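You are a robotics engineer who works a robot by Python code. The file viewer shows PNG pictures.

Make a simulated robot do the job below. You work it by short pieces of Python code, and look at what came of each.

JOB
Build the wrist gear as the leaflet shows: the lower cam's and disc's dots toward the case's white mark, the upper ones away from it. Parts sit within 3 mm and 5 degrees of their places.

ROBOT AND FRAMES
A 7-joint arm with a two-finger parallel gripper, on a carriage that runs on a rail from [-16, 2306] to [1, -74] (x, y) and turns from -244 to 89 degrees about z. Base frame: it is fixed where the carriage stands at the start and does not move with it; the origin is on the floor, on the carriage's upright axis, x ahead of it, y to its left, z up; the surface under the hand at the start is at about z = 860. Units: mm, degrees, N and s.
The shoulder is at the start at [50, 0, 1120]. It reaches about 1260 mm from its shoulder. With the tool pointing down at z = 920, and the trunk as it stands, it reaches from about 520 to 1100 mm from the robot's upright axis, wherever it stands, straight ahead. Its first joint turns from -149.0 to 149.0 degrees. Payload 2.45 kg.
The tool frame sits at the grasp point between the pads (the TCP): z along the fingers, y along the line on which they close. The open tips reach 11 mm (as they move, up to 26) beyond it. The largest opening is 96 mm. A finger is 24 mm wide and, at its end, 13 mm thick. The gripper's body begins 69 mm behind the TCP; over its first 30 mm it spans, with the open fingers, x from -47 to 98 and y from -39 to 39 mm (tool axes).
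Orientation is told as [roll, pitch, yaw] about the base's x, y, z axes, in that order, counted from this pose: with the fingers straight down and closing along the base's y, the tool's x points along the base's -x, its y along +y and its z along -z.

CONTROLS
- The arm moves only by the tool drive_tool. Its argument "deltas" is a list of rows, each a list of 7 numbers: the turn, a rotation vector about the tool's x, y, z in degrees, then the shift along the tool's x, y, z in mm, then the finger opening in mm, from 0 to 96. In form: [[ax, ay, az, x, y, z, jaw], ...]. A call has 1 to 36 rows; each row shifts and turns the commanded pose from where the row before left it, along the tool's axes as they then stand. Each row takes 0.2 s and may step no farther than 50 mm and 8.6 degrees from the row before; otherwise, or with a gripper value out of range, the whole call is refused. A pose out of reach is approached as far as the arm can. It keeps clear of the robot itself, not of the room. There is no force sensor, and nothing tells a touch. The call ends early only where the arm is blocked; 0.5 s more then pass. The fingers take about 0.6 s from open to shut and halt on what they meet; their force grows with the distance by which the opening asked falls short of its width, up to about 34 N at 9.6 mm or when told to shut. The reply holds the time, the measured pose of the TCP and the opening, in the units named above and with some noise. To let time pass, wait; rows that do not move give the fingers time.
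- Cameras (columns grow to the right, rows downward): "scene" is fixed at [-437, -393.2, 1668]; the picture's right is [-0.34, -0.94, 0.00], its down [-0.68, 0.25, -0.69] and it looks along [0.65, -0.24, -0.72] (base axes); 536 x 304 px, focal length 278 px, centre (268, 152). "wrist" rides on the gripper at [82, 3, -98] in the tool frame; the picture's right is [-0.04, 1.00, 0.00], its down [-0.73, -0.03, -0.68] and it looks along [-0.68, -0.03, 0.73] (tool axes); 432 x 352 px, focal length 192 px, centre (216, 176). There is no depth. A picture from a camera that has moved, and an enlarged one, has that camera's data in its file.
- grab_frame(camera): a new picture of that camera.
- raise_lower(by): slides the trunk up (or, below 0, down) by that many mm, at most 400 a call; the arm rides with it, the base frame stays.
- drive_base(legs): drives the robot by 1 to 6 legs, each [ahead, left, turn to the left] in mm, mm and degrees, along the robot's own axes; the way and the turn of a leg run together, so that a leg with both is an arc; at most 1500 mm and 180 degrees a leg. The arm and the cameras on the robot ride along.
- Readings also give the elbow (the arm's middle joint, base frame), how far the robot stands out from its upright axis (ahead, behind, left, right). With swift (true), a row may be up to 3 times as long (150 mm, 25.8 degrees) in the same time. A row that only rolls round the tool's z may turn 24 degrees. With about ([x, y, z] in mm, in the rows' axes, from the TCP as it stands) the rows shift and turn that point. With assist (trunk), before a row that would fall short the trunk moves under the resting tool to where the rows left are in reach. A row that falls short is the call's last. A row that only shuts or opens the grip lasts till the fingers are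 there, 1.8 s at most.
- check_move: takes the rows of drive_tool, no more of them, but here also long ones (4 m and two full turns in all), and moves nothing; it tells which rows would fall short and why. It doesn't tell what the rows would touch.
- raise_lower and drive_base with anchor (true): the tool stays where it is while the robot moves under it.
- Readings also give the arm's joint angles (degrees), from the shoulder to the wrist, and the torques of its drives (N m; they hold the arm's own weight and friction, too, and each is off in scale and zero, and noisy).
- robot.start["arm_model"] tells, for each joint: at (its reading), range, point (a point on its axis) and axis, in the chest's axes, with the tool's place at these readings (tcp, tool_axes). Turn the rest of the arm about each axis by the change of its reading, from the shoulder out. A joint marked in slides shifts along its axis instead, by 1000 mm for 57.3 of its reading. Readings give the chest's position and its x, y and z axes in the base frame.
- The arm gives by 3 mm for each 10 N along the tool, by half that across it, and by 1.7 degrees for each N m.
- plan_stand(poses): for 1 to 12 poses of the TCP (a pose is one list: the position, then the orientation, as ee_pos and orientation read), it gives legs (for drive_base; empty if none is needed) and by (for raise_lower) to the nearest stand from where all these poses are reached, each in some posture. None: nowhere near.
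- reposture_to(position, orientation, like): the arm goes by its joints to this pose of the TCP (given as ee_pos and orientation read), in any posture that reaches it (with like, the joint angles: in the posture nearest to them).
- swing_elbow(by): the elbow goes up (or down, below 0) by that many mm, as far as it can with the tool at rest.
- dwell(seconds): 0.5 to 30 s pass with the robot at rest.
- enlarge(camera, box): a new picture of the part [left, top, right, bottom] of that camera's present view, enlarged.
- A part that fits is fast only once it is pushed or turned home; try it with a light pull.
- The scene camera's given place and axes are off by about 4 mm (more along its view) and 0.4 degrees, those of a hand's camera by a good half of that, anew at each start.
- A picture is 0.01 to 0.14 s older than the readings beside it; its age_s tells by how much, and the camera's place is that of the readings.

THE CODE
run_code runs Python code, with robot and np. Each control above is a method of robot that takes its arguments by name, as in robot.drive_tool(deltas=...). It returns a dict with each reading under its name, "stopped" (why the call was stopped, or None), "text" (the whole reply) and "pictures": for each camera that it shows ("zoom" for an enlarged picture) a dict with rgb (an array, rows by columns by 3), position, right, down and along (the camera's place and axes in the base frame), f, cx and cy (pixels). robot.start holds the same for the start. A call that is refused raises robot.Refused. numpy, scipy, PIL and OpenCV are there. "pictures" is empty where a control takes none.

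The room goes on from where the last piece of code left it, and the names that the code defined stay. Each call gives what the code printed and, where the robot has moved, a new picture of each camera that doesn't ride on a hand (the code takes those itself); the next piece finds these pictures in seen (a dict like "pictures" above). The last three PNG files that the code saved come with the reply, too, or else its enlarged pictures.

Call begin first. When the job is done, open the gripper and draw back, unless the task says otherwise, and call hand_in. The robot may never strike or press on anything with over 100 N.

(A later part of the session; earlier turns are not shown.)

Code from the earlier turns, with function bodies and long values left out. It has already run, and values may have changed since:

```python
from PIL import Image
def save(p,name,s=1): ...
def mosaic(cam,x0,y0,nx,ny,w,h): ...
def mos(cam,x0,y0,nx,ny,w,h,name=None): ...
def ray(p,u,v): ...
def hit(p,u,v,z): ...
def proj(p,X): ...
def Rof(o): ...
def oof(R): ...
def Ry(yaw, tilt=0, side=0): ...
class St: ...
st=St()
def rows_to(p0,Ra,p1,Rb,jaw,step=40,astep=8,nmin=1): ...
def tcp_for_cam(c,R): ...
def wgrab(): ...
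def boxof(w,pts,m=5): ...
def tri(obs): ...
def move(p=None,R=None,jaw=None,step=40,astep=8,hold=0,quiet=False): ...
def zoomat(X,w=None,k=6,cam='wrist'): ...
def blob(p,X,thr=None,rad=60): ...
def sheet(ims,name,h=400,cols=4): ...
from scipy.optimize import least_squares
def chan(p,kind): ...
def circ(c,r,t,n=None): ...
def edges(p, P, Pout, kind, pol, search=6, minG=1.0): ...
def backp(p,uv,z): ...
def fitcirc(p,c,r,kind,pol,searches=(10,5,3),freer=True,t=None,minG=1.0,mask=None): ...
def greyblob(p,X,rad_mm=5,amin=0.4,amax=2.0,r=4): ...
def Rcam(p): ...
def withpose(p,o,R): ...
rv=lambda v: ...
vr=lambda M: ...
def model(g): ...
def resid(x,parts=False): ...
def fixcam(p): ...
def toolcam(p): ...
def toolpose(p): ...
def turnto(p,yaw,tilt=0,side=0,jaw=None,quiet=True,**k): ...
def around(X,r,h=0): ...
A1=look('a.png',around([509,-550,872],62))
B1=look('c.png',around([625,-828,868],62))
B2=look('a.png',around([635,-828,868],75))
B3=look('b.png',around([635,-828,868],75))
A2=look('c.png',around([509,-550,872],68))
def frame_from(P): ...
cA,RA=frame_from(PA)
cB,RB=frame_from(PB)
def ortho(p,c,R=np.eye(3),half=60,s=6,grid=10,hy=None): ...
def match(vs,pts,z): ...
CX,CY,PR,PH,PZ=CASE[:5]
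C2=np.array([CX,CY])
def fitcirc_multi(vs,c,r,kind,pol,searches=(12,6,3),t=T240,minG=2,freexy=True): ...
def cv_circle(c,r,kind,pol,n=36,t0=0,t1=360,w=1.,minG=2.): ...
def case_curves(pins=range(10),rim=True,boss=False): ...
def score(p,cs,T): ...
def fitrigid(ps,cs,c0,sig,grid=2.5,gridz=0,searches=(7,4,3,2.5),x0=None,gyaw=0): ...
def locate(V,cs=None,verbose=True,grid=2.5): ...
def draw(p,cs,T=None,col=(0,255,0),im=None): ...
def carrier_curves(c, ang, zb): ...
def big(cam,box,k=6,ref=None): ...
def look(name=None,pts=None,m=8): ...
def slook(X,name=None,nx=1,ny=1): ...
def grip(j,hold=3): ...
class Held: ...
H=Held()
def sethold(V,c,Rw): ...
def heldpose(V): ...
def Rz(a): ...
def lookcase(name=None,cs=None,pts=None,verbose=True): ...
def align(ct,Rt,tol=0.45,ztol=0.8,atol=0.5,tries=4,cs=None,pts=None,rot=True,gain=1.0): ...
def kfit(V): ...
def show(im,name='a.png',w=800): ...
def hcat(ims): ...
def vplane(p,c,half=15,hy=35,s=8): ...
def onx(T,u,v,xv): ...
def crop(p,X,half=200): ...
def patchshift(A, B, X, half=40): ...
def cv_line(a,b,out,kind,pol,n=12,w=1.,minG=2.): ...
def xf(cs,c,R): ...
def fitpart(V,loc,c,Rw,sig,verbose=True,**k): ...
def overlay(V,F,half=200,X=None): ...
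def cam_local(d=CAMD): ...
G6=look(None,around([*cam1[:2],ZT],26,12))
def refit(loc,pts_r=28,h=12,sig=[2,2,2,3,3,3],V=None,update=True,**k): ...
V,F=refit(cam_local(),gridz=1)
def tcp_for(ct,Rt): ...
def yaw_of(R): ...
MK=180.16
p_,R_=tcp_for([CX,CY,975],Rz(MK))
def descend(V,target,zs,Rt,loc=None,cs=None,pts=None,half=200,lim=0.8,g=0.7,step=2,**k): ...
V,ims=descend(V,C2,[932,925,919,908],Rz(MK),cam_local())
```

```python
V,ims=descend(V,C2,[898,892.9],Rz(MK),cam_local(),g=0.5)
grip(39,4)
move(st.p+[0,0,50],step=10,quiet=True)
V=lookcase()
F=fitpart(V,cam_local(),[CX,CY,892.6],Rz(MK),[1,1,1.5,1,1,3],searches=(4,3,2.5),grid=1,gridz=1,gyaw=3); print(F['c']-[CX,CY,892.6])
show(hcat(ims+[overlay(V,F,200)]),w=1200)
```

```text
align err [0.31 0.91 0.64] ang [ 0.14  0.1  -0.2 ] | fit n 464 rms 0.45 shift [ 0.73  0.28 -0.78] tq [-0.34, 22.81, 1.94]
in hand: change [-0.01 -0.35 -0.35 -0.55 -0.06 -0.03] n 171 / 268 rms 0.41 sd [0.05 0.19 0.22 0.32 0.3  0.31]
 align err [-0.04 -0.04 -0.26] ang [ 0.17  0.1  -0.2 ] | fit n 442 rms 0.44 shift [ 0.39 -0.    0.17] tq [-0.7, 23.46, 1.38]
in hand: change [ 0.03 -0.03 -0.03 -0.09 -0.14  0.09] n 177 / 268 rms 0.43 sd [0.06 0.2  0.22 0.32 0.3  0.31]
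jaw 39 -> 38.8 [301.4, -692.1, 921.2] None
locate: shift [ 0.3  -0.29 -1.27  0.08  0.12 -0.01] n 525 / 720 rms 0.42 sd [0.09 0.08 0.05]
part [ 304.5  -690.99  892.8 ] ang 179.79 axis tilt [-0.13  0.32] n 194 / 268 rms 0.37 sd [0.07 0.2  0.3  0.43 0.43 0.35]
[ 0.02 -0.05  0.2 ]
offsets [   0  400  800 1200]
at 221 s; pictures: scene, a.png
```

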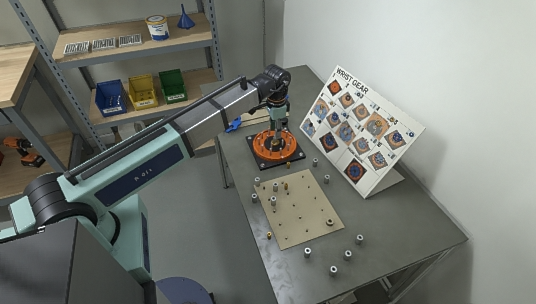

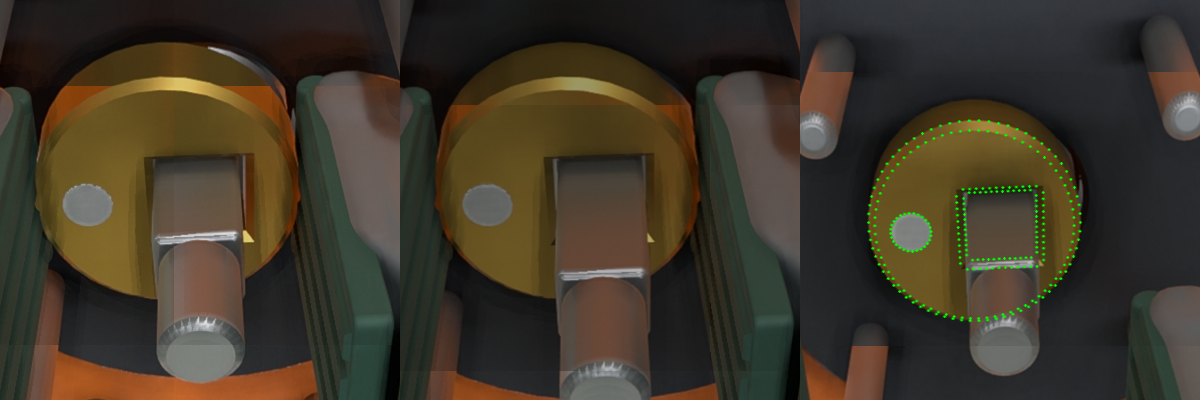

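```python
def cyc(rr,n=360,t=None):
    t=np.linspace(0,2*np.pi,n,endpoint=False) if t is None else t
    P=np.stack([62*np.cos(t)-4*np.cos(10*t),62*np.sin(t)-4*np.sin(10*t)],1)
    D=np.stack([-62*np.sin(t)+40*np.sin(10*t),62*np.cos(t)-40*np.cos(10*t)],1); Nn=np.stack([D[:,1],-D[:,0]],1); Nn/=np.linalg.norm(Nn,axis=1)[:,None]
    return P-rr*Nn,Nn
DD=dict(rr=9.4,ch=1.0,rb=16.4,rh=10.5,pc=33.,dot=36.,th=9.)
def disc_local(d=None,lower=False):
    d=DD if d is None else d; th=d['th']; cs=[]
    for rr,z in ((d['rr']+d['ch'],th),(d['rr'],th-d['ch'])):
        P,Nn=cyc(rr,270); P=np.c_[P,np.full(len(P),z)]; cs.append(dict(P=P,Q=P+0.3*np.c_[Nn,np.zeros(len(P))],kind='b',pol=0,w=1.,minG=1.5))
    for c,r in [([0,0],d['rb'])]+[([d['pc']*np.cos(a),d['pc']*np.sin(a)],d['rh']) for a in np.radians([45,135,225,315])]:
        cs.append(cv_circle([*c,th],r+d['ch'],'b',0,48,minG=1.5)); cs.append(cv_circle([*c,th-d['ch']],r,'b',0,48,minG=1.5))
    cs.append(cv_circle([d['dot'],0,th],4.5,'gray',-1,32,minG=3,w=2))
    return cs
def tune(views_,d,keys,locf,Fs):
    # refine shape values together with each view's pose
    for it in range(3):
        E=[]
        for V,F in zip(views_,Fs):
            cs=xf(locf(d),F['c'],F['Rw']); E.append([edges(V,c['P'],c['Q'],c['kind'],c['pol'],2.5,c['minG']) for c in cs])
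        def f(a):
            dd=dict(d); dd.update({k:d[k]+a[i] for i,k in enumerate(keys)}); loc=locf(dd); out=[]
            for j,(V,F) in enumerate(zip(views_,Fs)):
                b=a[len(keys)+6*j:][:6]
                for c,(q,nn,G,ok) in zip(loc,E[j]): out.append(((proj(V,c['P']@(rv(b[3:])@F['Rw']).T+F['c']+b[:3])-q)*nn).sum(1)[ok])
            return np.concatenate(out)
        so=least_squares(f,np.zeros(len(keys)+6*len(Fs)),loss='cauchy',f_scale=0.5); a=so.x
        d=dict(d); d.update({k:d[k]+a[i] for i,k in enumerate(keys)})
        for j,F in enumerate(Fs):
            b=a[len(keys)+6*j:][:6]; F['c']=F['c']+b[:3]; F['Rw']=rv(b[3:])@F['Rw']
        print({k:round(float(v),2) for k,v in d.items()},np.median(np.abs(f(a))))
    return d
vs=[A1,A2,B1,B2,B3]; Fs=[]
for V_,c_,R_ in zip(vs,[cA,cA,cB,cB,cB],[RA,RA,RB,RB,RB]):
    Fs.append(fitpart(V_,disc_local(),c_-R_[:,2]*DD['th'],R_,[2,2,2,2,2,2],searches=(4,3,2.5),grid=1.5,gridz=1))
DD=tune(vs,DD,['rr','ch','rb','rh','dot'],disc_local,Fs)
for F in Fs: print(F['c']+F['Rw'][:,2]*DD['th'],np.degrees(F['Rw'][:2,2]),np.degrees(np.arctan2(F['Rw'][1,0],F['Rw'][0,0])))
F=Fs[3]
def outl(z,rr=None): P,_=cyc(DD['rr'] if rr is None else rr,270); return np.c_[P,np.full(len(P),z)]@F['Rw'].T+F['c']
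im=draw(B2,xf(disc_local(),F['c'],F['Rw'])); im=draw(B2,[outl(0)],col=(255,0,0),im=im); Image.fromarray(im).save('a.png')
```

```text
part [ 506.68 -557.17  869.95] ang 137.33 axis tilt [-2.75 11.73] n 637 / 1052 rms 0.55 sd [0.02 0.02 0.07 0.13 0.13 0.03]
part [ 507.87 -557.56  872.04] ang 137.35 axis tilt [-2.53 11.38] n 630 / 1052 rms 0.55 sd [0.04 0.02 0.09 0.1  0.09 0.04]
part [ 624.94 -826.52  867.2 ] ang 158.23 axis tilt [-1.07 -7.82] n 596 / 1052 rms 0.55 sd [0.03 0.03 0.09 0.09 0.09 0.03]
part [ 625.23 -825.97  867.88] ang 158.32 axis tilt [-1.04 -7.79] n 771 / 1052 rms 0.54 sd [0.02 0.06 0.09 0.05 0.06 0.03]
part [ 625.08 -826.37  868.79] ang 158.20 axis tilt [-1.04 -7.72] n 706 / 1052 rms 0.59 sd [0.05 0.02 0.09 0.07 0.07 0.03]
{'rr': 9.73, 'ch': 1.03, 'rb': 16.48, 'rh': 10.6, 'pc': 33.0, 'dot': 36.05, 'th': 9.0} 0.6182642651697966
{'rr': 9.75, 'ch': 1.03, 'rb': 16.48, 'rh': 10.61, 'pc': 33.0, 'dot': 36.03, 'th': 9.0} 0.1980034614111181
{'rr': 9.75, 'ch': 1.03, 'rb': 16.48, 'rh': 10.61, 'pc': 33.0, 'dot': 36.03, 'th': 9.0} 0.18113809817364007
[ 505.97 -555.02  880.38] [-2.61 11.63] 137.31763034622037
[ 508.06 -555.45  882.39] [-2.51 11.47] 137.3783958106148
[ 624.45 -827.35  877.61] [-1.04 -7.7 ] 158.2155172193039
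[ 625.2  -826.44  877.98] [-1.04 -7.72] 158.32741892958504
[ 624.16 -827.49  879.01] [-1.   -7.65] 158.18695630550732
at 221 s; pictures: a.png
```

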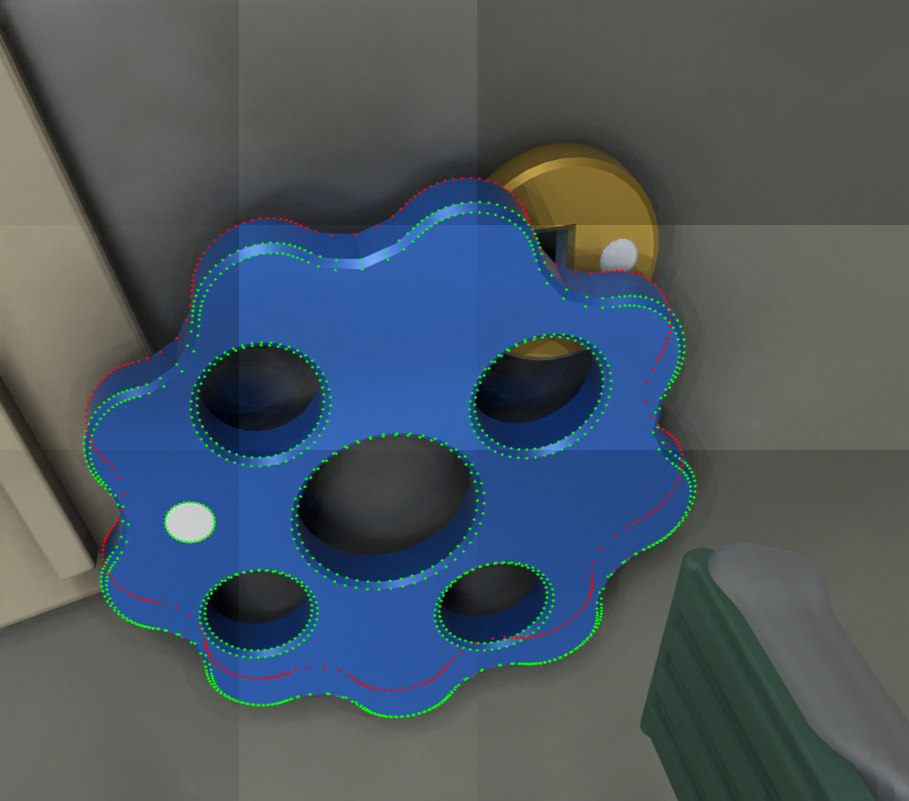

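```python
DD['th']=10.; DD['dot']=36.
P,Nn=cyc(9.75,3600)
m=(P[:,0]<-15)&(P[:,0]>-48)&(P[:,1]>25)
for xx in range(-46,-14,2): 
    k=np.where(m)[0]; k=k[np.argmin(np.abs(P[k,0]-xx))]; print(xx,'y %.2f'%P[k,1],'normal %.0f'%np.degrees(np.arctan2(Nn[k,1],Nn[k,0])))
# finger seen from the side: plane x=+12 of the tool
move([CX+60,CY,1040],Ry(-90),jaw=80,hold=3); st.yaw=-90
Z=big('wrist',[60,110,380,250],ref=wgrab()); Tz=toolcam(Z)
Rp=np.array([[0,1,0],[0,0,-1],[-1,0,0.]]).T
show(ortho(Tz,[12,0,-10],Rp,75,8,5,40),'a.png',1200)
turnto([CX-150,CY,1000],-20)
slook(st.p,'b.png');
```

```text
-46 y 28.57 normal 180
-44 y 34.95 normal 147
-42 y 37.32 normal 133
-40 y 38.84 normal 121
-38 y 39.80 normal 110
-36 y 40.33 normal 99
-34 y 40.47 normal 89
-32 y 40.34 normal 85
-30 y 40.25 normal 90
-28 y 40.42 normal 99
-26 y 40.93 normal 110
-24 y 41.79 normal 120
-22 y 43.33 normal 133
-20 y 45.84 normal 148
-18 y 49.76 normal 151
-16 y 52.35 normal 133
at [ 363.6 -691.1 1037.8] [ -0.1   0.1 -89.9] err [-0.88 -0.16 -2.2 ] [0.1 0.1 0.1] open 79.8 tq [0.52, 23.88, 6.57, 4.58] t 222.3
at 225 s; pictures: scene, a.png, b.png
```

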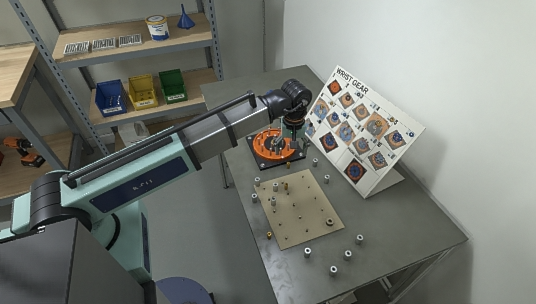

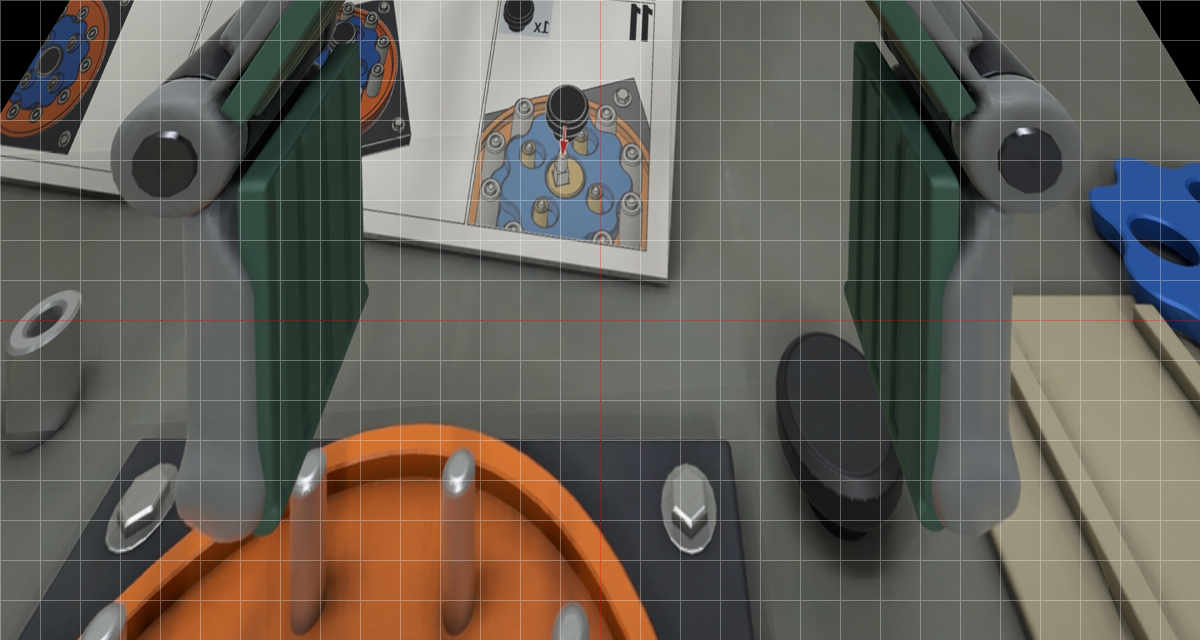

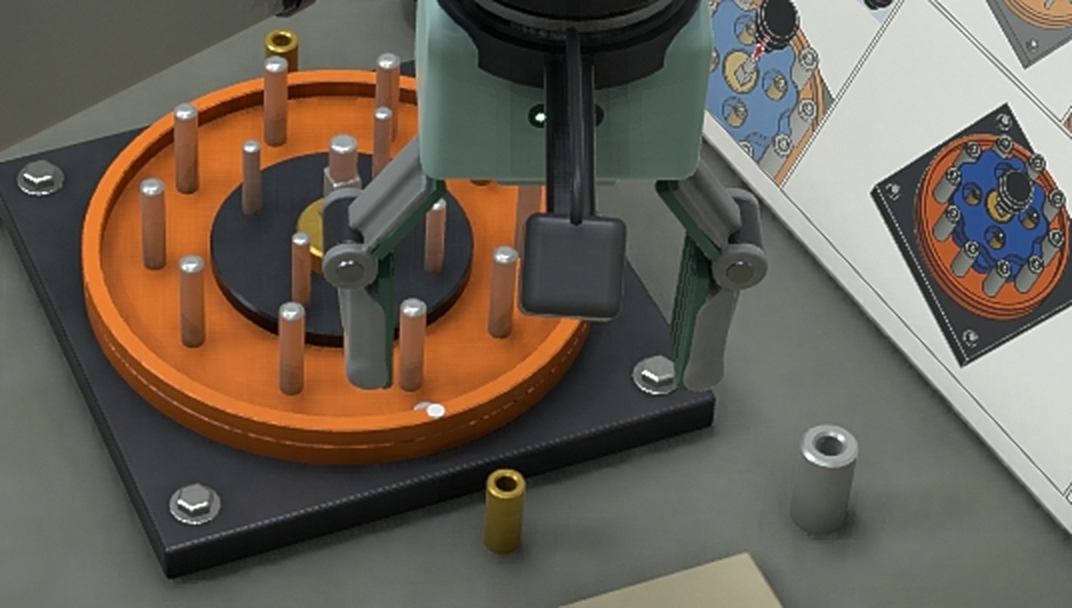

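```python
FLIP=np.diag([1.,-1,-1])
def frame(ang,tx,ty):
    n=np.array([np.radians(tx),np.radians(ty),0]); n[2]=np.sqrt(1-n@n)
    ex=np.array([np.cos(np.radians(ang)),np.sin(np.radians(ang)),0]); ex[2]=-(ex[:2]@n[:2])/n[2]; ex/=np.linalg.norm(ex)
    return np.stack([ex,np.cross(n,ex),n],1)
RB=frame(158.25,-1.03,-7.7); cB=np.array([624.6,-827.1,878.2])-10*RB[:,2]
def servo_grasp(loc,c,Rw,g,Rg,sig,rad=62,tries=3,tol=0.5,ztol=0.7,atol=0.6,step=5,h=12,**k):
    # bring the TCP to point g and axes Rg in the part's frame
    for i in range(tries+1):
        V=look(None,around(c,rad,h),2); k.setdefault('searches',(4,3,2.5)); F=fitpart(V,loc,c,Rw,sig,verbose=False,**k); c,Rw=F['c'],F['Rw']
        tp,tR=toolpose(V); e=c+Rw@g-tp; ea=vr(Rw@Rg@tR.T); el=Rw.T@e
        print(' grasp err(part frame)',-el,'ang',-ea,'n',F['n'],'/',F['N'],'part',c,'%.1f'%F['ang'])
        if (np.hypot(*el[:2])<tol and abs(el[2])<ztol and np.linalg.norm(ea)<atol) or i==tries: break
        move(st.p+e,(rv(ea)@st.R) if np.linalg.norm(ea)>=atol else st.R,step=step,quiet=True,hold=1)
    return V,F
move([400,-720,1020],jaw=94,quiet=True)
move(cB+RB@[-39,0,110],RB@FLIP,quiet=True); st.yaw=yaw_of(st.R)
move(cB+RB@[-39,0,55],step=15,quiet=True)
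V,F=servo_grasp(disc_local(),cB,RB,[-39,0,50],FLIP,[2,2,2,1,1,1],grid=2,gridz=1,tries=2)
show(draw(V,F['cs'],F['T']),'a.png',900)
```

```text
grasp err(part frame) [-0.3   1.13  3.44] ang [ 0.01  0.13 -0.2 ] n 775 / 1052 part [ 624.81 -826.85  868.47] 158.2
 grasp err(part frame) [-0.3  -0.59 -0.21] ang [ 0.02  0.14 -0.2 ] n 774 / 1052 part [ 624.82 -825.28  868.13] 158.3
 grasp err(part frame) [-0.3  -0.55 -0.18] ang [ 0.03  0.13 -0.2 ] n 773 / 1052 part [ 624.83 -825.34  868.11] 158.3
at 233 s; pictures: scene, a.png
```

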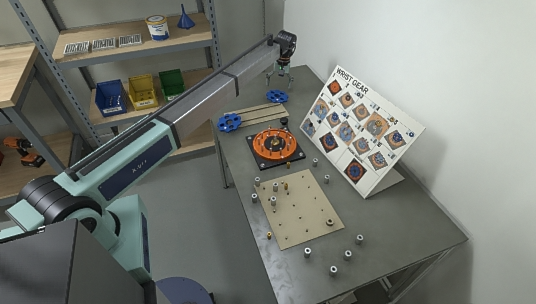

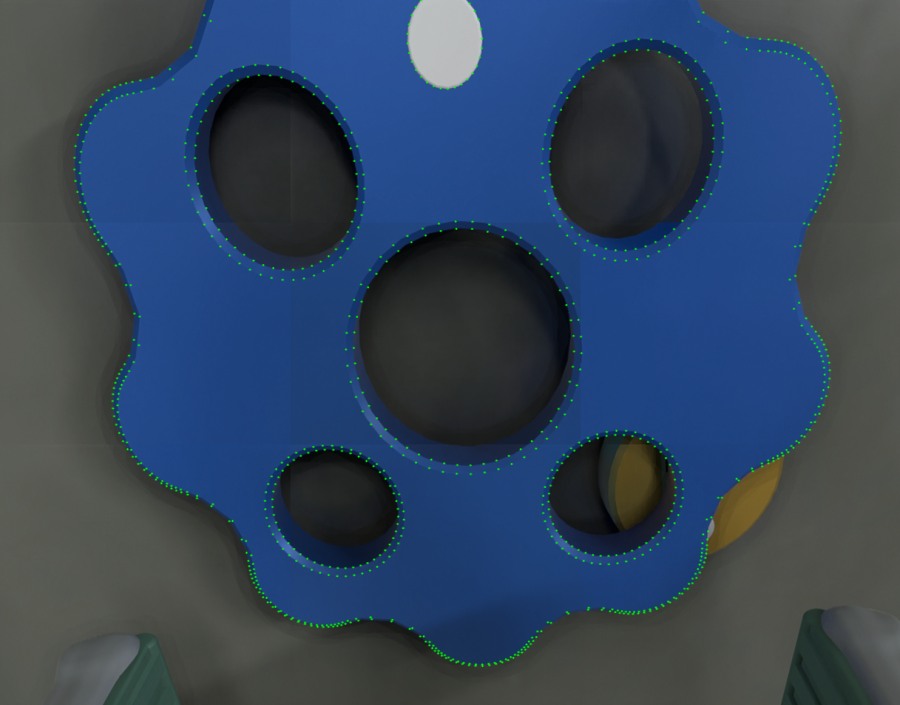

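```python
move(st.p+F['Rw']@[0,0.4,-27],jaw=89,step=6,quiet=True)
V,F=servo_grasp(disc_local(),F['c'],F['Rw'],[-39,0,19.8],FLIP,[2,2,2,1,1,1],grid=2,gridz=1,tries=4,step=2,ztol=0.5)
show(draw(V,F['cs'],F['T']),'a.png',900)
```

```text
grasp err(part frame) [0.12 0.26 3.04] ang [ 0.02  0.14 -0.2 ] n 780 / 1052 part [ 625.04 -826.96  868.37] 158.3
 grasp err(part frame) [0.05 0.54 0.94] ang [ 0.02  0.13 -0.2 ] n 783 / 1052 part [ 624.94 -826.55  869.  ] 158.2
 grasp err(part frame) [ 0.03 -0.32 -0.21] ang [ 0.02  0.14 -0.2 ] n 785 / 1052 part [ 624.85 -825.59  867.97] 158.2
at 237 s; pictures: scene, a.png
```

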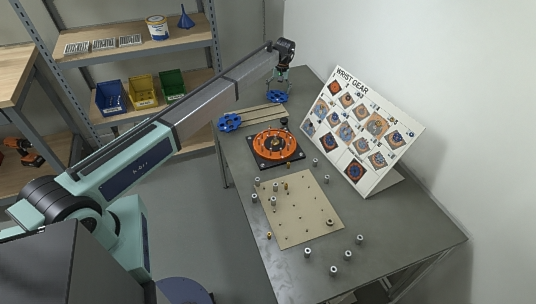

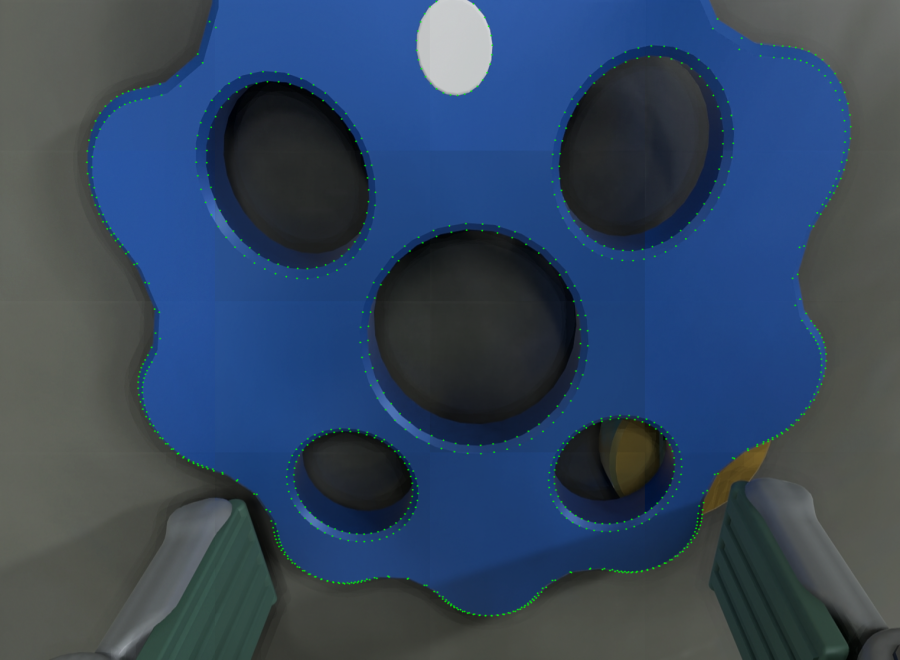

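```python
sethold(V,F['c'],F['Rw']); nB=F['Rw'][:,2]
grip(84); grip(70.5,4)
V,F=refit(disc_local(),62,grid=1.5,gridz=1); ims=[draw(V,F['cs'],F['T'])]
move(st.p+[0,0,12],step=3,quiet=True)
V,F=refit(disc_local(),62,grid=1.5,gridz=1); print(V['op'],V['tq'])
show(draw(V,F['cs'],F['T']),'a.png',900)
```

```text
held at [38.94 -0.46 19.66] tilt [] axis [ 0. -0. -1.]
jaw 84 -> 83.9 [660.7, -842.5, 886.3] None
jaw 70.5 -> 82.7 [660.7, -842.6, 886.6] None
in hand: change [ 0.03  0.36 -0.25 -0.11 -0.    0.06] n 781 / 1052 rms 0.45 sd [0.01 0.01 0.02 0.03 0.03 0.01]
held at [39.03 -0.15 19.96] tilt [] axis [ 0.  0. -1.]
in hand: change [-0.67  0.46 -1.73 -0.3  -0.91 -0.14] n 171 / 1052 rms 0.68 sd [0.04 0.02 0.07 0.09 0.15 0.04]
held at [39.77 -0.21 21.73] tilt [] axis [ 0.02  0.   -1.  ]
82.7 [-1.06, 35.57, -0.7, -1.41, -0.01, -0.19, -0.15]
at 241 s; pictures: scene, a.png
```

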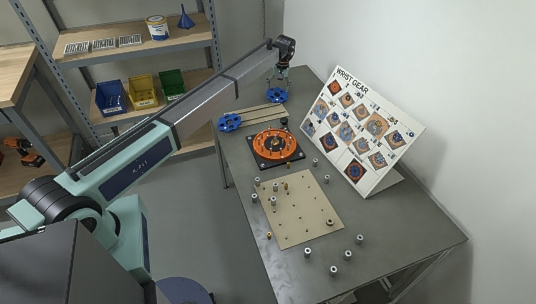

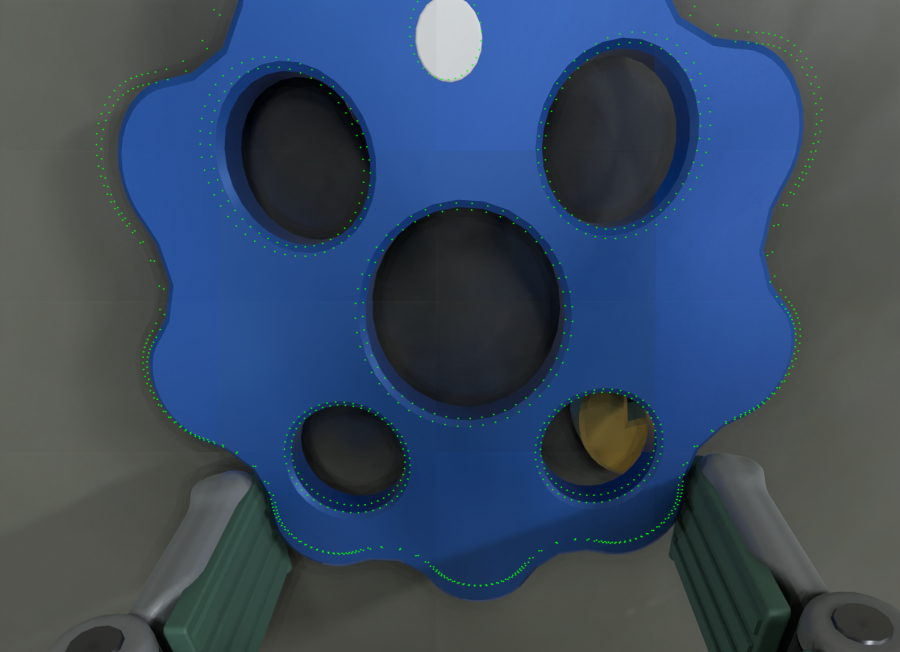

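```python
H.t=np.array([39.03,-.15,19.96]); H.R=FLIP.copy()
def pivot_search(V,loc,piv,angs):
    c,Rw=heldpose(V); tp,tR=toolpose(V); best=None
    for a in angs:
        Ra=rv(tR[:,1]*a); P=tp+tR@piv; c2=P+Ra@(c-P); s=score(V,xf(loc,c2,Ra@Rw),lambda P_:P_)
        if best is None or s>best[0]: best=(s,a,c2,Ra@Rw)
    return best
b=pivot_search(V,disc_local(),np.array([13,0,13.]),np.arange(-20,20,.5)); print(b[:2])
F=fitpart(V,disc_local(),b[2],b[3],[2,2,2,3,3,3],grid=1.5,gridz=1,searches=(4,3,2.5))
tp,tR=toolpose(V); print(tR.T@(F['c']-tp),vr(tR.T@F['Rw']@FLIP))
move(st.p-[0,0,11.5],step=2,quiet=True,hold=2)
V=look(None,around(cB,62,12),2)
b=pivot_search(V,disc_local(),np.array([13,0,13.]),np.arange(-20,20,.5)); print(b[:2])
F=fitpart(V,disc_local(),b[2],b[3],[2,2,2,3,3,3],grid=1.5,gridz=1,searches=(4,3,2.5))
tp,tR=toolpose(V); print(tR.T@(F['c']-tp),vr(tR.T@F['Rw']@FLIP),V['op'])
Tz=toolcam(V); show(ortho(Tz,[10,0,10],np.array([[0,1,0],[-1,0,0],[0,0,1.]]).T,60,10,5,30),'a.png',1200)
```

```text
(np.float32(798.2823), np.float64(-9.0))
part [ 625.12 -824.86  876.5 ] ang 157.02 axis tilt [-9.34 -4.03] n 780 / 1052 rms 0.42 sd [0.01 0.01 0.02 0.04 0.04 0.01]
[37.93 -0.15 24.13] [ 0.13 -9.08 -0.24]
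(np.float32(623.6375), np.float64(0.0))
part [ 623.32 -825.72  868.29] ang 158.13 axis tilt [-1.14 -7.44] n 778 / 1052 rms 0.45 sd [0.01 0.01 0.02 0.03 0.03 0.01]
[39.63 -0.13 20.11] [ 0.1  -0.25 -0.19] 82.5
at 243 s; pictures: scene, a.png
```

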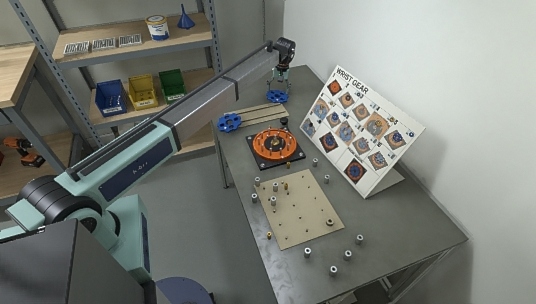

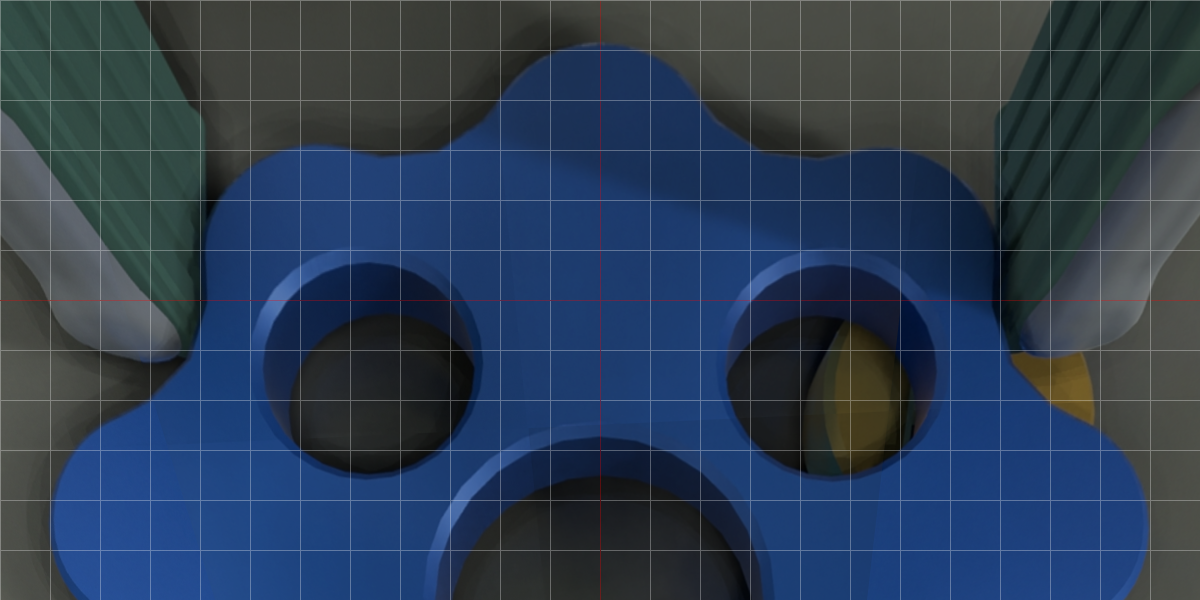

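```python
def inhand(V,piv=np.array([8,0,13.])):
    b=pivot_search(V,disc_local(),piv,np.arange(-20,8,.5))
    F=fitpart(V,disc_local(),b[2],b[3],[2,2,2,3,3,3],verbose=False,grid=1.5,gridz=1,searches=(4,3,2.5))
    tp,tR=toolpose(V); t_=tR.T@(F['c']-tp); a_=vr(tR.T@F['Rw']@FLIP); print('  disc in tool',t_,a_,'n',F['n'],'op',V['op'],'tq2',V['tq'][1]); return F,t_,a_
def trial(along,z=19.6,lift=6):
    global F,V
    grip(88,3)
    V,F=servo_grasp(disc_local(),F['c'],F['Rw'],[-along,0,z],FLIP,[2,2,2,1,1,1],grid=2,gridz=1,tries=3,step=2,ztol=0.6,tol=0.6)
    sethold(V,F['c'],F['Rw'])
    grip(70,4)
    V=look(None,around(F['c'],62,12),2); F,t_,a_=inhand(V)
    move(st.p+[0,0,lift],step=2,quiet=True,hold=3)
    V=look(None,around(F['c'],62,12),2); F1,t_,a_=inhand(V)
    move(st.p-[0,0,lift],step=2,quiet=True,hold=1)
    V=look(None,around(F['c'],62,12),2); F,t_,a_=inhand(V)
trial(42)
trial(44.5)
```

```text
jaw 88 -> 87.5 [660.3, -843.8, 886.9] None
 grasp err(part frame) [ 2.32 -0.03  0.4 ] ang [ 0.02  0.17 -0.17] n 770 / 1052 part [ 623.31 -825.64  868.3 ] 158.1
 grasp err(part frame) [ 0.43  0.11 -0.55] ang [ 0.01  0.17 -0.17] n 770 / 1052 part [ 623.91 -825.07  868.26] 158.3
held at [41.52 -0.01 19.15] tilt [] axis [ 0. -0. -1.]
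jaw 70 -> 81.8 [662.5, -844.5, 886.2] None
  disc in tool [41.57 -0.12 19.44] [-0.08 -0.13 -0.2 ] n 772 op 81.8 tq2 34.75
  disc in tool [41.16 -0.11 21.69] [-0.05 -4.51 -0.2 ] n 745 op 81.8 tq2 35.48
  disc in tool [41.9  -0.1  19.52] [-0.06 -0.18 -0.15] n 774 op 81.8 tq2 35.08
jaw 88 -> 87.9 [663.8, -844.9, 885.9] None
 grasp err(part frame) [ 2.52  0.02 -0.21] ang [ 0.02  0.2  -0.13] n 766 / 1052 part [ 624.09 -827.22  867.37] 158.1
 grasp err(part frame) [ 0.55 -0.06 -0.17] ang [ 0.02  0.19 -0.13] n 742 / 1052 part [ 624.97 -825.34  868.46] 158.2
held at [43.89 -0.16 19.56] tilt [] axis [ 0. -0. -1.]
jaw 70 -> 81.2 [665.2, -845.4, 886.1] None
  disc in tool [43.92 -0.13 19.92] [-0.01 -0.17 -0.14] n 742 op 81.2 tq2 33.83
  disc in tool [43.51 -0.12 22.19] [ 0.03 -4.23 -0.13] n 709 op 81.2 tq2 36.34
  disc in tool [44.15 -0.1  20.04] [ 0.01 -0.29 -0.09] n 729 op 81.2 tq2 35.19
at 260 s; pictures: scene, 1549_zoom.png, 1550_zoom.png, 1551_zoom.png
```

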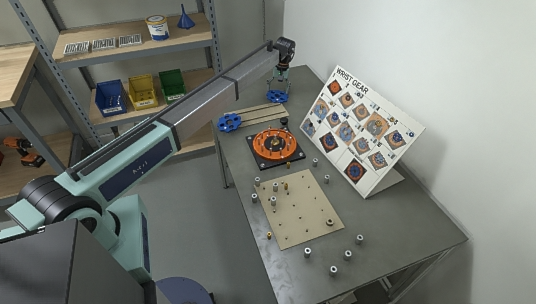

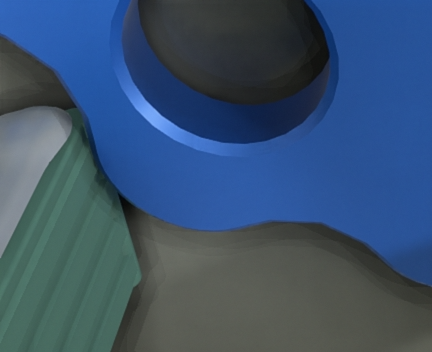

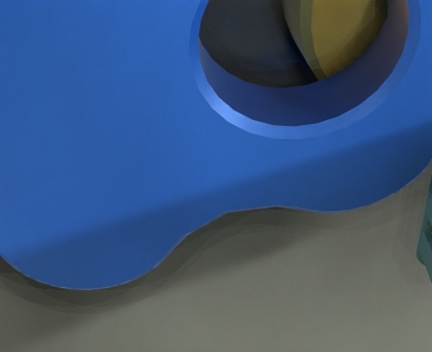

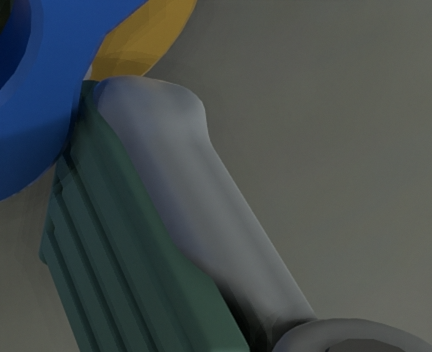

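```python
grip(90,3)
move(st.p+F['Rw'][:,2]*30,step=8,quiet=True)
from shapely.geometry import Polygon,Point,box as sbox
```

```text
jaw 90 -> 89.5 [666.0, -845.5, 886.7] None
Traceback (most recent call last):
  File "code56", line 4, in <module>
    from shapely.geometry import Polygon,Point,box as sbox
ModuleNotFoundError: No module named 'shapely'
at 262 s; pictures: scene
```

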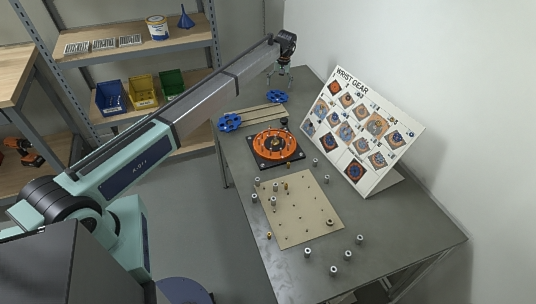

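```python
from scipy.spatial import ConvexHull
def lobe_outline():
    out=[]
    for k in range(9):
        t=np.linspace(2*np.pi*k/9,2*np.pi*(k+1)/9,60); P,_=cyc(9.75,t=t); Hh=ConvexHull(np.vstack([P,[0,0]])); idx=sorted(i for i in Hh.vertices if i<60); Q=P[idx]
        for a,b in zip(Q[:-1],Q[1:]): out+=list(a+(b-a)*np.linspace(0,1,max(2,int(np.linalg.norm(b-a)*4)),endpoint=False)[:,None])
    return np.array(out)
OUT=lobe_outline()
RP=np.array([[62*np.cos(a),62*np.sin(a)] for a in np.radians(np.arange(0,360,36))]); KPn=np.array([[33*np.cos(a),33*np.sin(a)] for a in np.radians([45,135,225,315])])
def R2(a): a=np.radians(a); return np.array([[np.cos(a),-np.sin(a)],[np.sin(a),np.cos(a)]])
def rectdist(p,lo,hi): return np.hypot(*np.maximum(np.maximum(lo-p,p-hi),0).T)
def clear(o,m,yaw=0):
    o=np.array(o,float); O=OUT@R2(yaw).T+o
    ring=min(np.linalg.norm(O-p,axis=1).min() for p in RP)-4
    drive=7.6-np.linalg.norm(KPn@R2(yaw).T+o-KPn,axis=1).max()
    M=R2(m+yaw); Ol=OUT@R2(m); outer=Ol[(np.abs(Ol[:,1])<12)][:,0].max(); cy=Ol[(np.abs(Ol[:,1])<12)]; cy=cy[cy[:,0].argmax(),1]
    pl=(RP-o)@M; fr=rectdist(pl,np.array([outer,-12]),np.array([outer+16,12])).min()-4
    sq=(np.array([[5,5],[5,-5],[-5,5],[-5,-5.]])-o)@M; sh=-1.7-sq[:,0].max()
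    return 'ring %.1f drive %.1f outerfinger %.1f shaft %.1f open %.1f contact %.1f'%(ring,drive,fr,sh,outer-11.3,cy)
for o,m,yaw in [((0,7.1),90,0),((1.5,7.1),90,0),((1.5,7.1),93,0),((1.5,7.1),92,0),((0,7.1),93,-1),((1,7.0),94,-2),((7.2,2.35),18,0),((7.3,2.0),16,0),((7.4,1.6),15,0),((7.3,2),15,0)]: print(o,m,yaw,clear(o,m,yaw))
```

```text
(0, 7.1) 90 0 ring -2.2 drive 0.5 outerfinger 4.1 shaft 0.4 open 44.3 contact 7.4
(1.5, 7.1) 90 0 ring -1.9 drive 0.3 outerfinger 2.8 shaft 0.4 open 44.3 contact 7.4
(1.5, 7.1) 93 0 ring -1.9 drive 0.3 outerfinger 2.7 shaft 0.1 open 44.6 contact 5.2
(1.5, 7.1) 92 0 ring -1.9 drive 0.3 outerfinger 3.6 shaft 0.2 open 44.5 contact 6.1
(0, 7.1) 93 -1 ring -1.7 drive 0.1 outerfinger 2.3 shaft 0.2 open 44.6 contact 5.2
(1, 7.0) 94 -2 ring -0.9 drive -0.4 outerfinger 3.2 shaft 0.1 open 44.7 contact 4.9
(7.2, 2.35) 18 0 ring 1.1 drive 0.0 outerfinger 4.6 shaft -0.4 open 44.9 contact 1.6
(7.3, 2.0) 16 0 ring 1.2 drive 0.0 outerfinger 2.5 shaft -0.3 open 44.8 contact 2.9
(7.4, 1.6) 15 0 ring 1.2 drive 0.0 outerfinger 1.3 shaft -0.3 open 44.8 contact 3.9
(7.3, 2) 15 0 ring 1.2 drive 0.0 outerfinger 1.6 shaft -0.3 open 44.8 contact 3.9
at 262 s; pictures: none, as the robot has not moved
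```

```python
def bore_grip(m):
    mv=np.array([np.cos(np.radians(m)),np.sin(np.radians(m)),0]); 
    ty=-mv; tz=np.array([0,0,-1.]); return mv,np.stack([np.cross(ty,tz),ty,tz],1)
mv,Rg=bore_grip(-17)
cD,RD=F['c'],F['Rw']; print(oof(RD@Rg))
move(st.p+[0,0,40],quiet=True)
move(cD+RD@(33.7*mv+[0,0,75]),RD@Rg,jaw=53,quiet=True); st.yaw=yaw_of(st.R)
move(cD+RD@(33.7*mv+[0,0,48]),step=10,quiet=True)
V,F=servo_grasp(disc_local(),cD,RD,33.7*mv+[0,0,44],Rg,[2,2,2,1,1,1],grid=2.5,gridz=1,tries=2,tol=0.8)
show(draw(V,F['cs'],F['T']),'a.png',900)
```

```text
[  -3.87    6.6  -129.29]
 grasp err(part frame) [0.12 0.15 2.95] ang [-0.03 -0.07 -0.03] n 830 / 1052 part [ 624.91 -826.34  869.59] 158.1
 grasp err(part frame) [0.02 0.57 0.02] ang [-0.02 -0.07 -0.03] n 828 / 1052 part [ 624.93 -825.79  868.48] 158.1
at 268 s; pictures: scene, a.png
```

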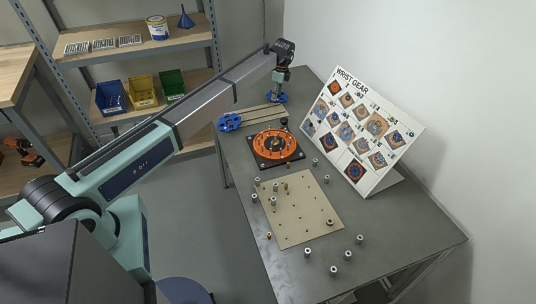

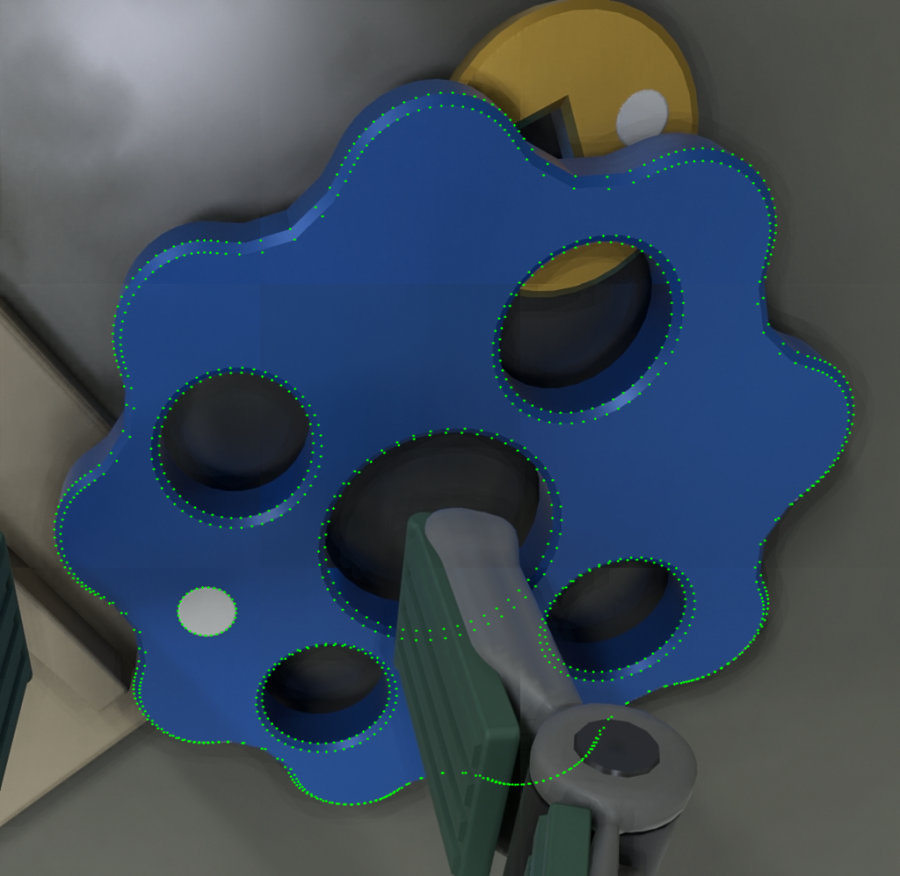

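```python
move(st.p+F['Rw']@[0,-0.3,-14],step=4,quiet=True)
V,F=servo_grasp(disc_local(),F['c'],F['Rw'],33.7*mv+[0,0,28.6],Rg,[2,2,2,1,1,1],grid=2,gridz=1,tries=3,tol=0.6,step=2)
sethold(V,F['c'],F['Rw'])
grip(48,3); grip(33,4)
V,F=refit(disc_local(),62,grid=1.5,gridz=1)
move(st.p+[0,0,10],step=3,quiet=True,hold=2)
V,F=refit(disc_local(),62,grid=1.5,gridz=1); print(V['op'],V['tq'])
show(draw(V,F['cs'],F['T']),'a.png',900)
```

```text
grasp err(part frame) [-0.33  0.24  1.91] ang [ 0.   -0.06 -0.02] n 820 / 1052 part [ 624.92 -825.56  867.81] 158.0
 grasp err(part frame) [-0.36 -0.49 -0.23] ang [-0.   -0.06 -0.03] n 825 / 1052 part [ 626.2  -826.02  869.11] 158.0
 grasp err(part frame) [ 0.63  0.57 -0.13] ang [ 0.01 -0.08 -0.02] n 826 / 1052 part [ 625.21 -826.26  868.11] 158.1
 grasp err(part frame) [-0.4  -0.32 -1.23] ang [ 0.01 -0.06 -0.02] n 820 / 1052 part [ 624.58 -826.51  868.92] 158.0
held at [-0.44 33.39 27.39] tilt [] axis [ 0.  0. -1.]
jaw 48 -> 47.5 [599.4, -809.0, 896.6] None
jaw 33 -> 44.3 [599.1, -808.8, 897.1] None
in hand: change [ 0.74  0.29 -0.31 -0.21 -0.17  0.7 ] n 817 / 1052 rms 0.39 sd [0.01 0.02 0.03 0.03 0.03 0.02]
held at [ 0.21 33.8  27.75] tilt [] axis [ 0. -0. -1.]
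in hand: change [-0.   -0.01  0.   -0.01  0.02 -0.  ] n 808 / 1052 rms 0.41 sd [0.01 0.02 0.03 0.03 0.03 0.02]
held at [ 0.2  33.81 27.75] tilt [] axis [ 0. -0. -1.]
44.3 [0.14, 34.28, -0.69, -1.13, 0.15, -0.14, -0.15]
at 278 s; pictures: scene, a.png
```

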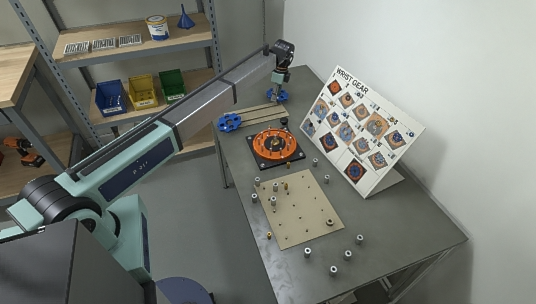

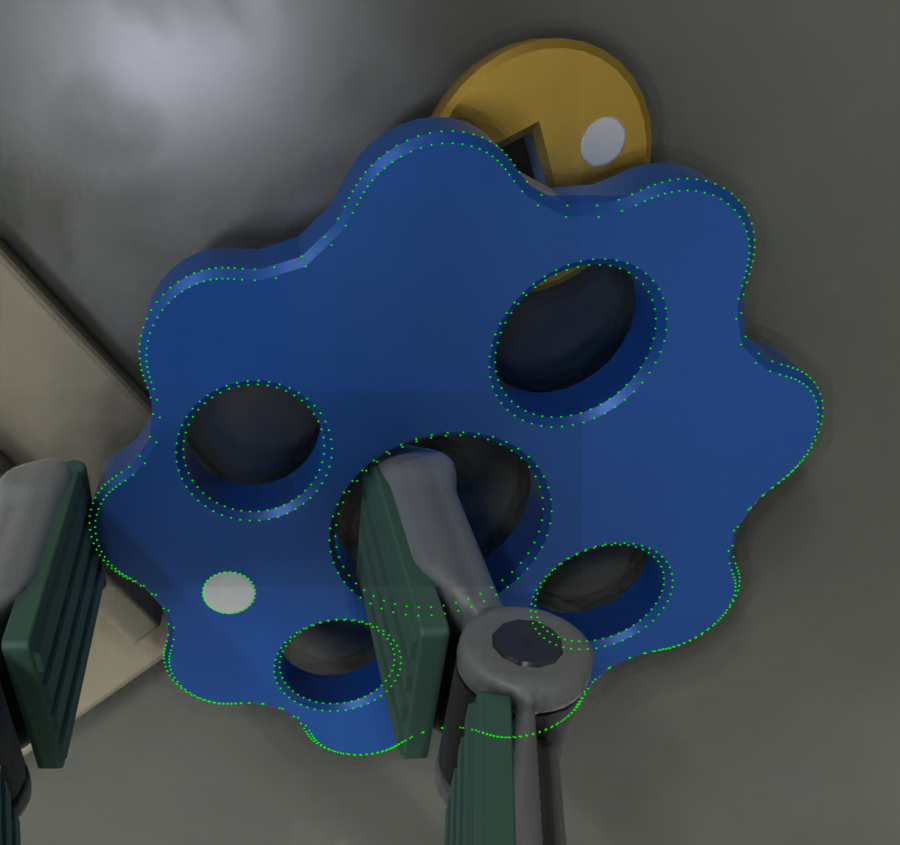

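```python
move(st.p+[0,0,40],step=15,quiet=True); move(st.p+[0,0,70],quiet=True)
def best_offset(base,kp,shaft_c,shaft_ang,mt,d_in):
    # in the frame of the disc's target direction 'base'; kp: carrier pins rel. case centre (base axes)
    kp=kp@R2(base); sc_=np.array(shaft_c)@R2(base)
    def cl(a):
        o=a[:2]; yaw=a[2]; O=OUT@R2(yaw).T+o
        ring=min(np.linalg.norm(O-p,axis=1).min() for p in RP)-4
        Hn=KPn@R2(yaw).T+o; drive=7.6-max(np.linalg.norm(kp-h,axis=1).min() for h in Hn)
        M=R2(mt+yaw); pl=(RP-o)@M; fr=rectdist(pl,np.array([56,-12]),np.array([72,12])).min()-4
        sq=(np.array([[4.5,4.5],[4.5,-4.5],[-4.5,4.5],[-4.5,-4.5]])@R2(shaft_ang-base).T+sc_-o)@M; sh=(d_in-13)-sq[:,0].max()-0.5
        return np.array([ring,drive,fr,sh])
    from scipy.optimize import minimize
    so=minimize(lambda a:-np.min(cl(a)-[0.7,0,1.2,0]),[7.3,2.1*np.sign(mt),0],method='Nelder-Mead'); a=so.x
    print('offset',a,'clear ring,drive,finger,shaft',cl(a)); return C2+R2(base)@a[:2],base+a[2]
mt=np.degrees(np.arctan2(*(H.R.T@[0,-1,0])[1::-1])); print('m',mt)
kp=KPn@R2(0.06).T+[0.28,-0.44]
tgt,tang=best_offset(MK,kp,[0,0],180,mt,11.65); print(tgt-C2,tang)
p_,R_=tcp_for([*tgt,985],Rz(tang)); print(p_,oof(R_))
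move(p_,R_,step=25,astep=4,quiet=True); st.yaw=yaw_of(R_)
move(st.p-[0,0,38],step=10,quiet=True)
V,F=refit(disc_local(),62,grid=1.5,gridz=1)
V=align([*tgt,943],Rz(tang),tries=2)
show(draw(V,case_curves()),'a.png',900); slook([CX,CY,925],'b.png');
```

```text
m -17.729759702211986
offset [ 7.02 -2.09  0.  ] clear ring,drive,finger,shaft [ 1.37 -0.18  3.97 -0.18]
[-7.02  2.07] 180.1601857103164
[ 265.21 -678.96 1012.83] [  -0.14    0.17 -107.57]
in hand: change [ 0.01 -0.02  0.   -0.01 -0.02  0.01] n 815 / 1052 rms 0.43 sd [0.01 0.02 0.03 0.03 0.03 0.02]
held at [ 0.19 33.82 27.75] tilt [] axis [ 0. -0. -1.]
 align err [-0.1  -0.26  1.37] ang [ 0.13 -0.23 -0.03] | fit n 344 rms 0.46 shift [-1.    1.07  0.55] tq [-1.01, 23.63, 3.53]
 align err [-0.09 -0.34 -0.22] ang [ 0.14 -0.23 -0.03] | fit n 331 rms 0.47 shift [ 0.49 -1.12 -0.08] tq [-0.3, 22.5, 3.59]
at 286 s; pictures: scene, a.png, b.png
```

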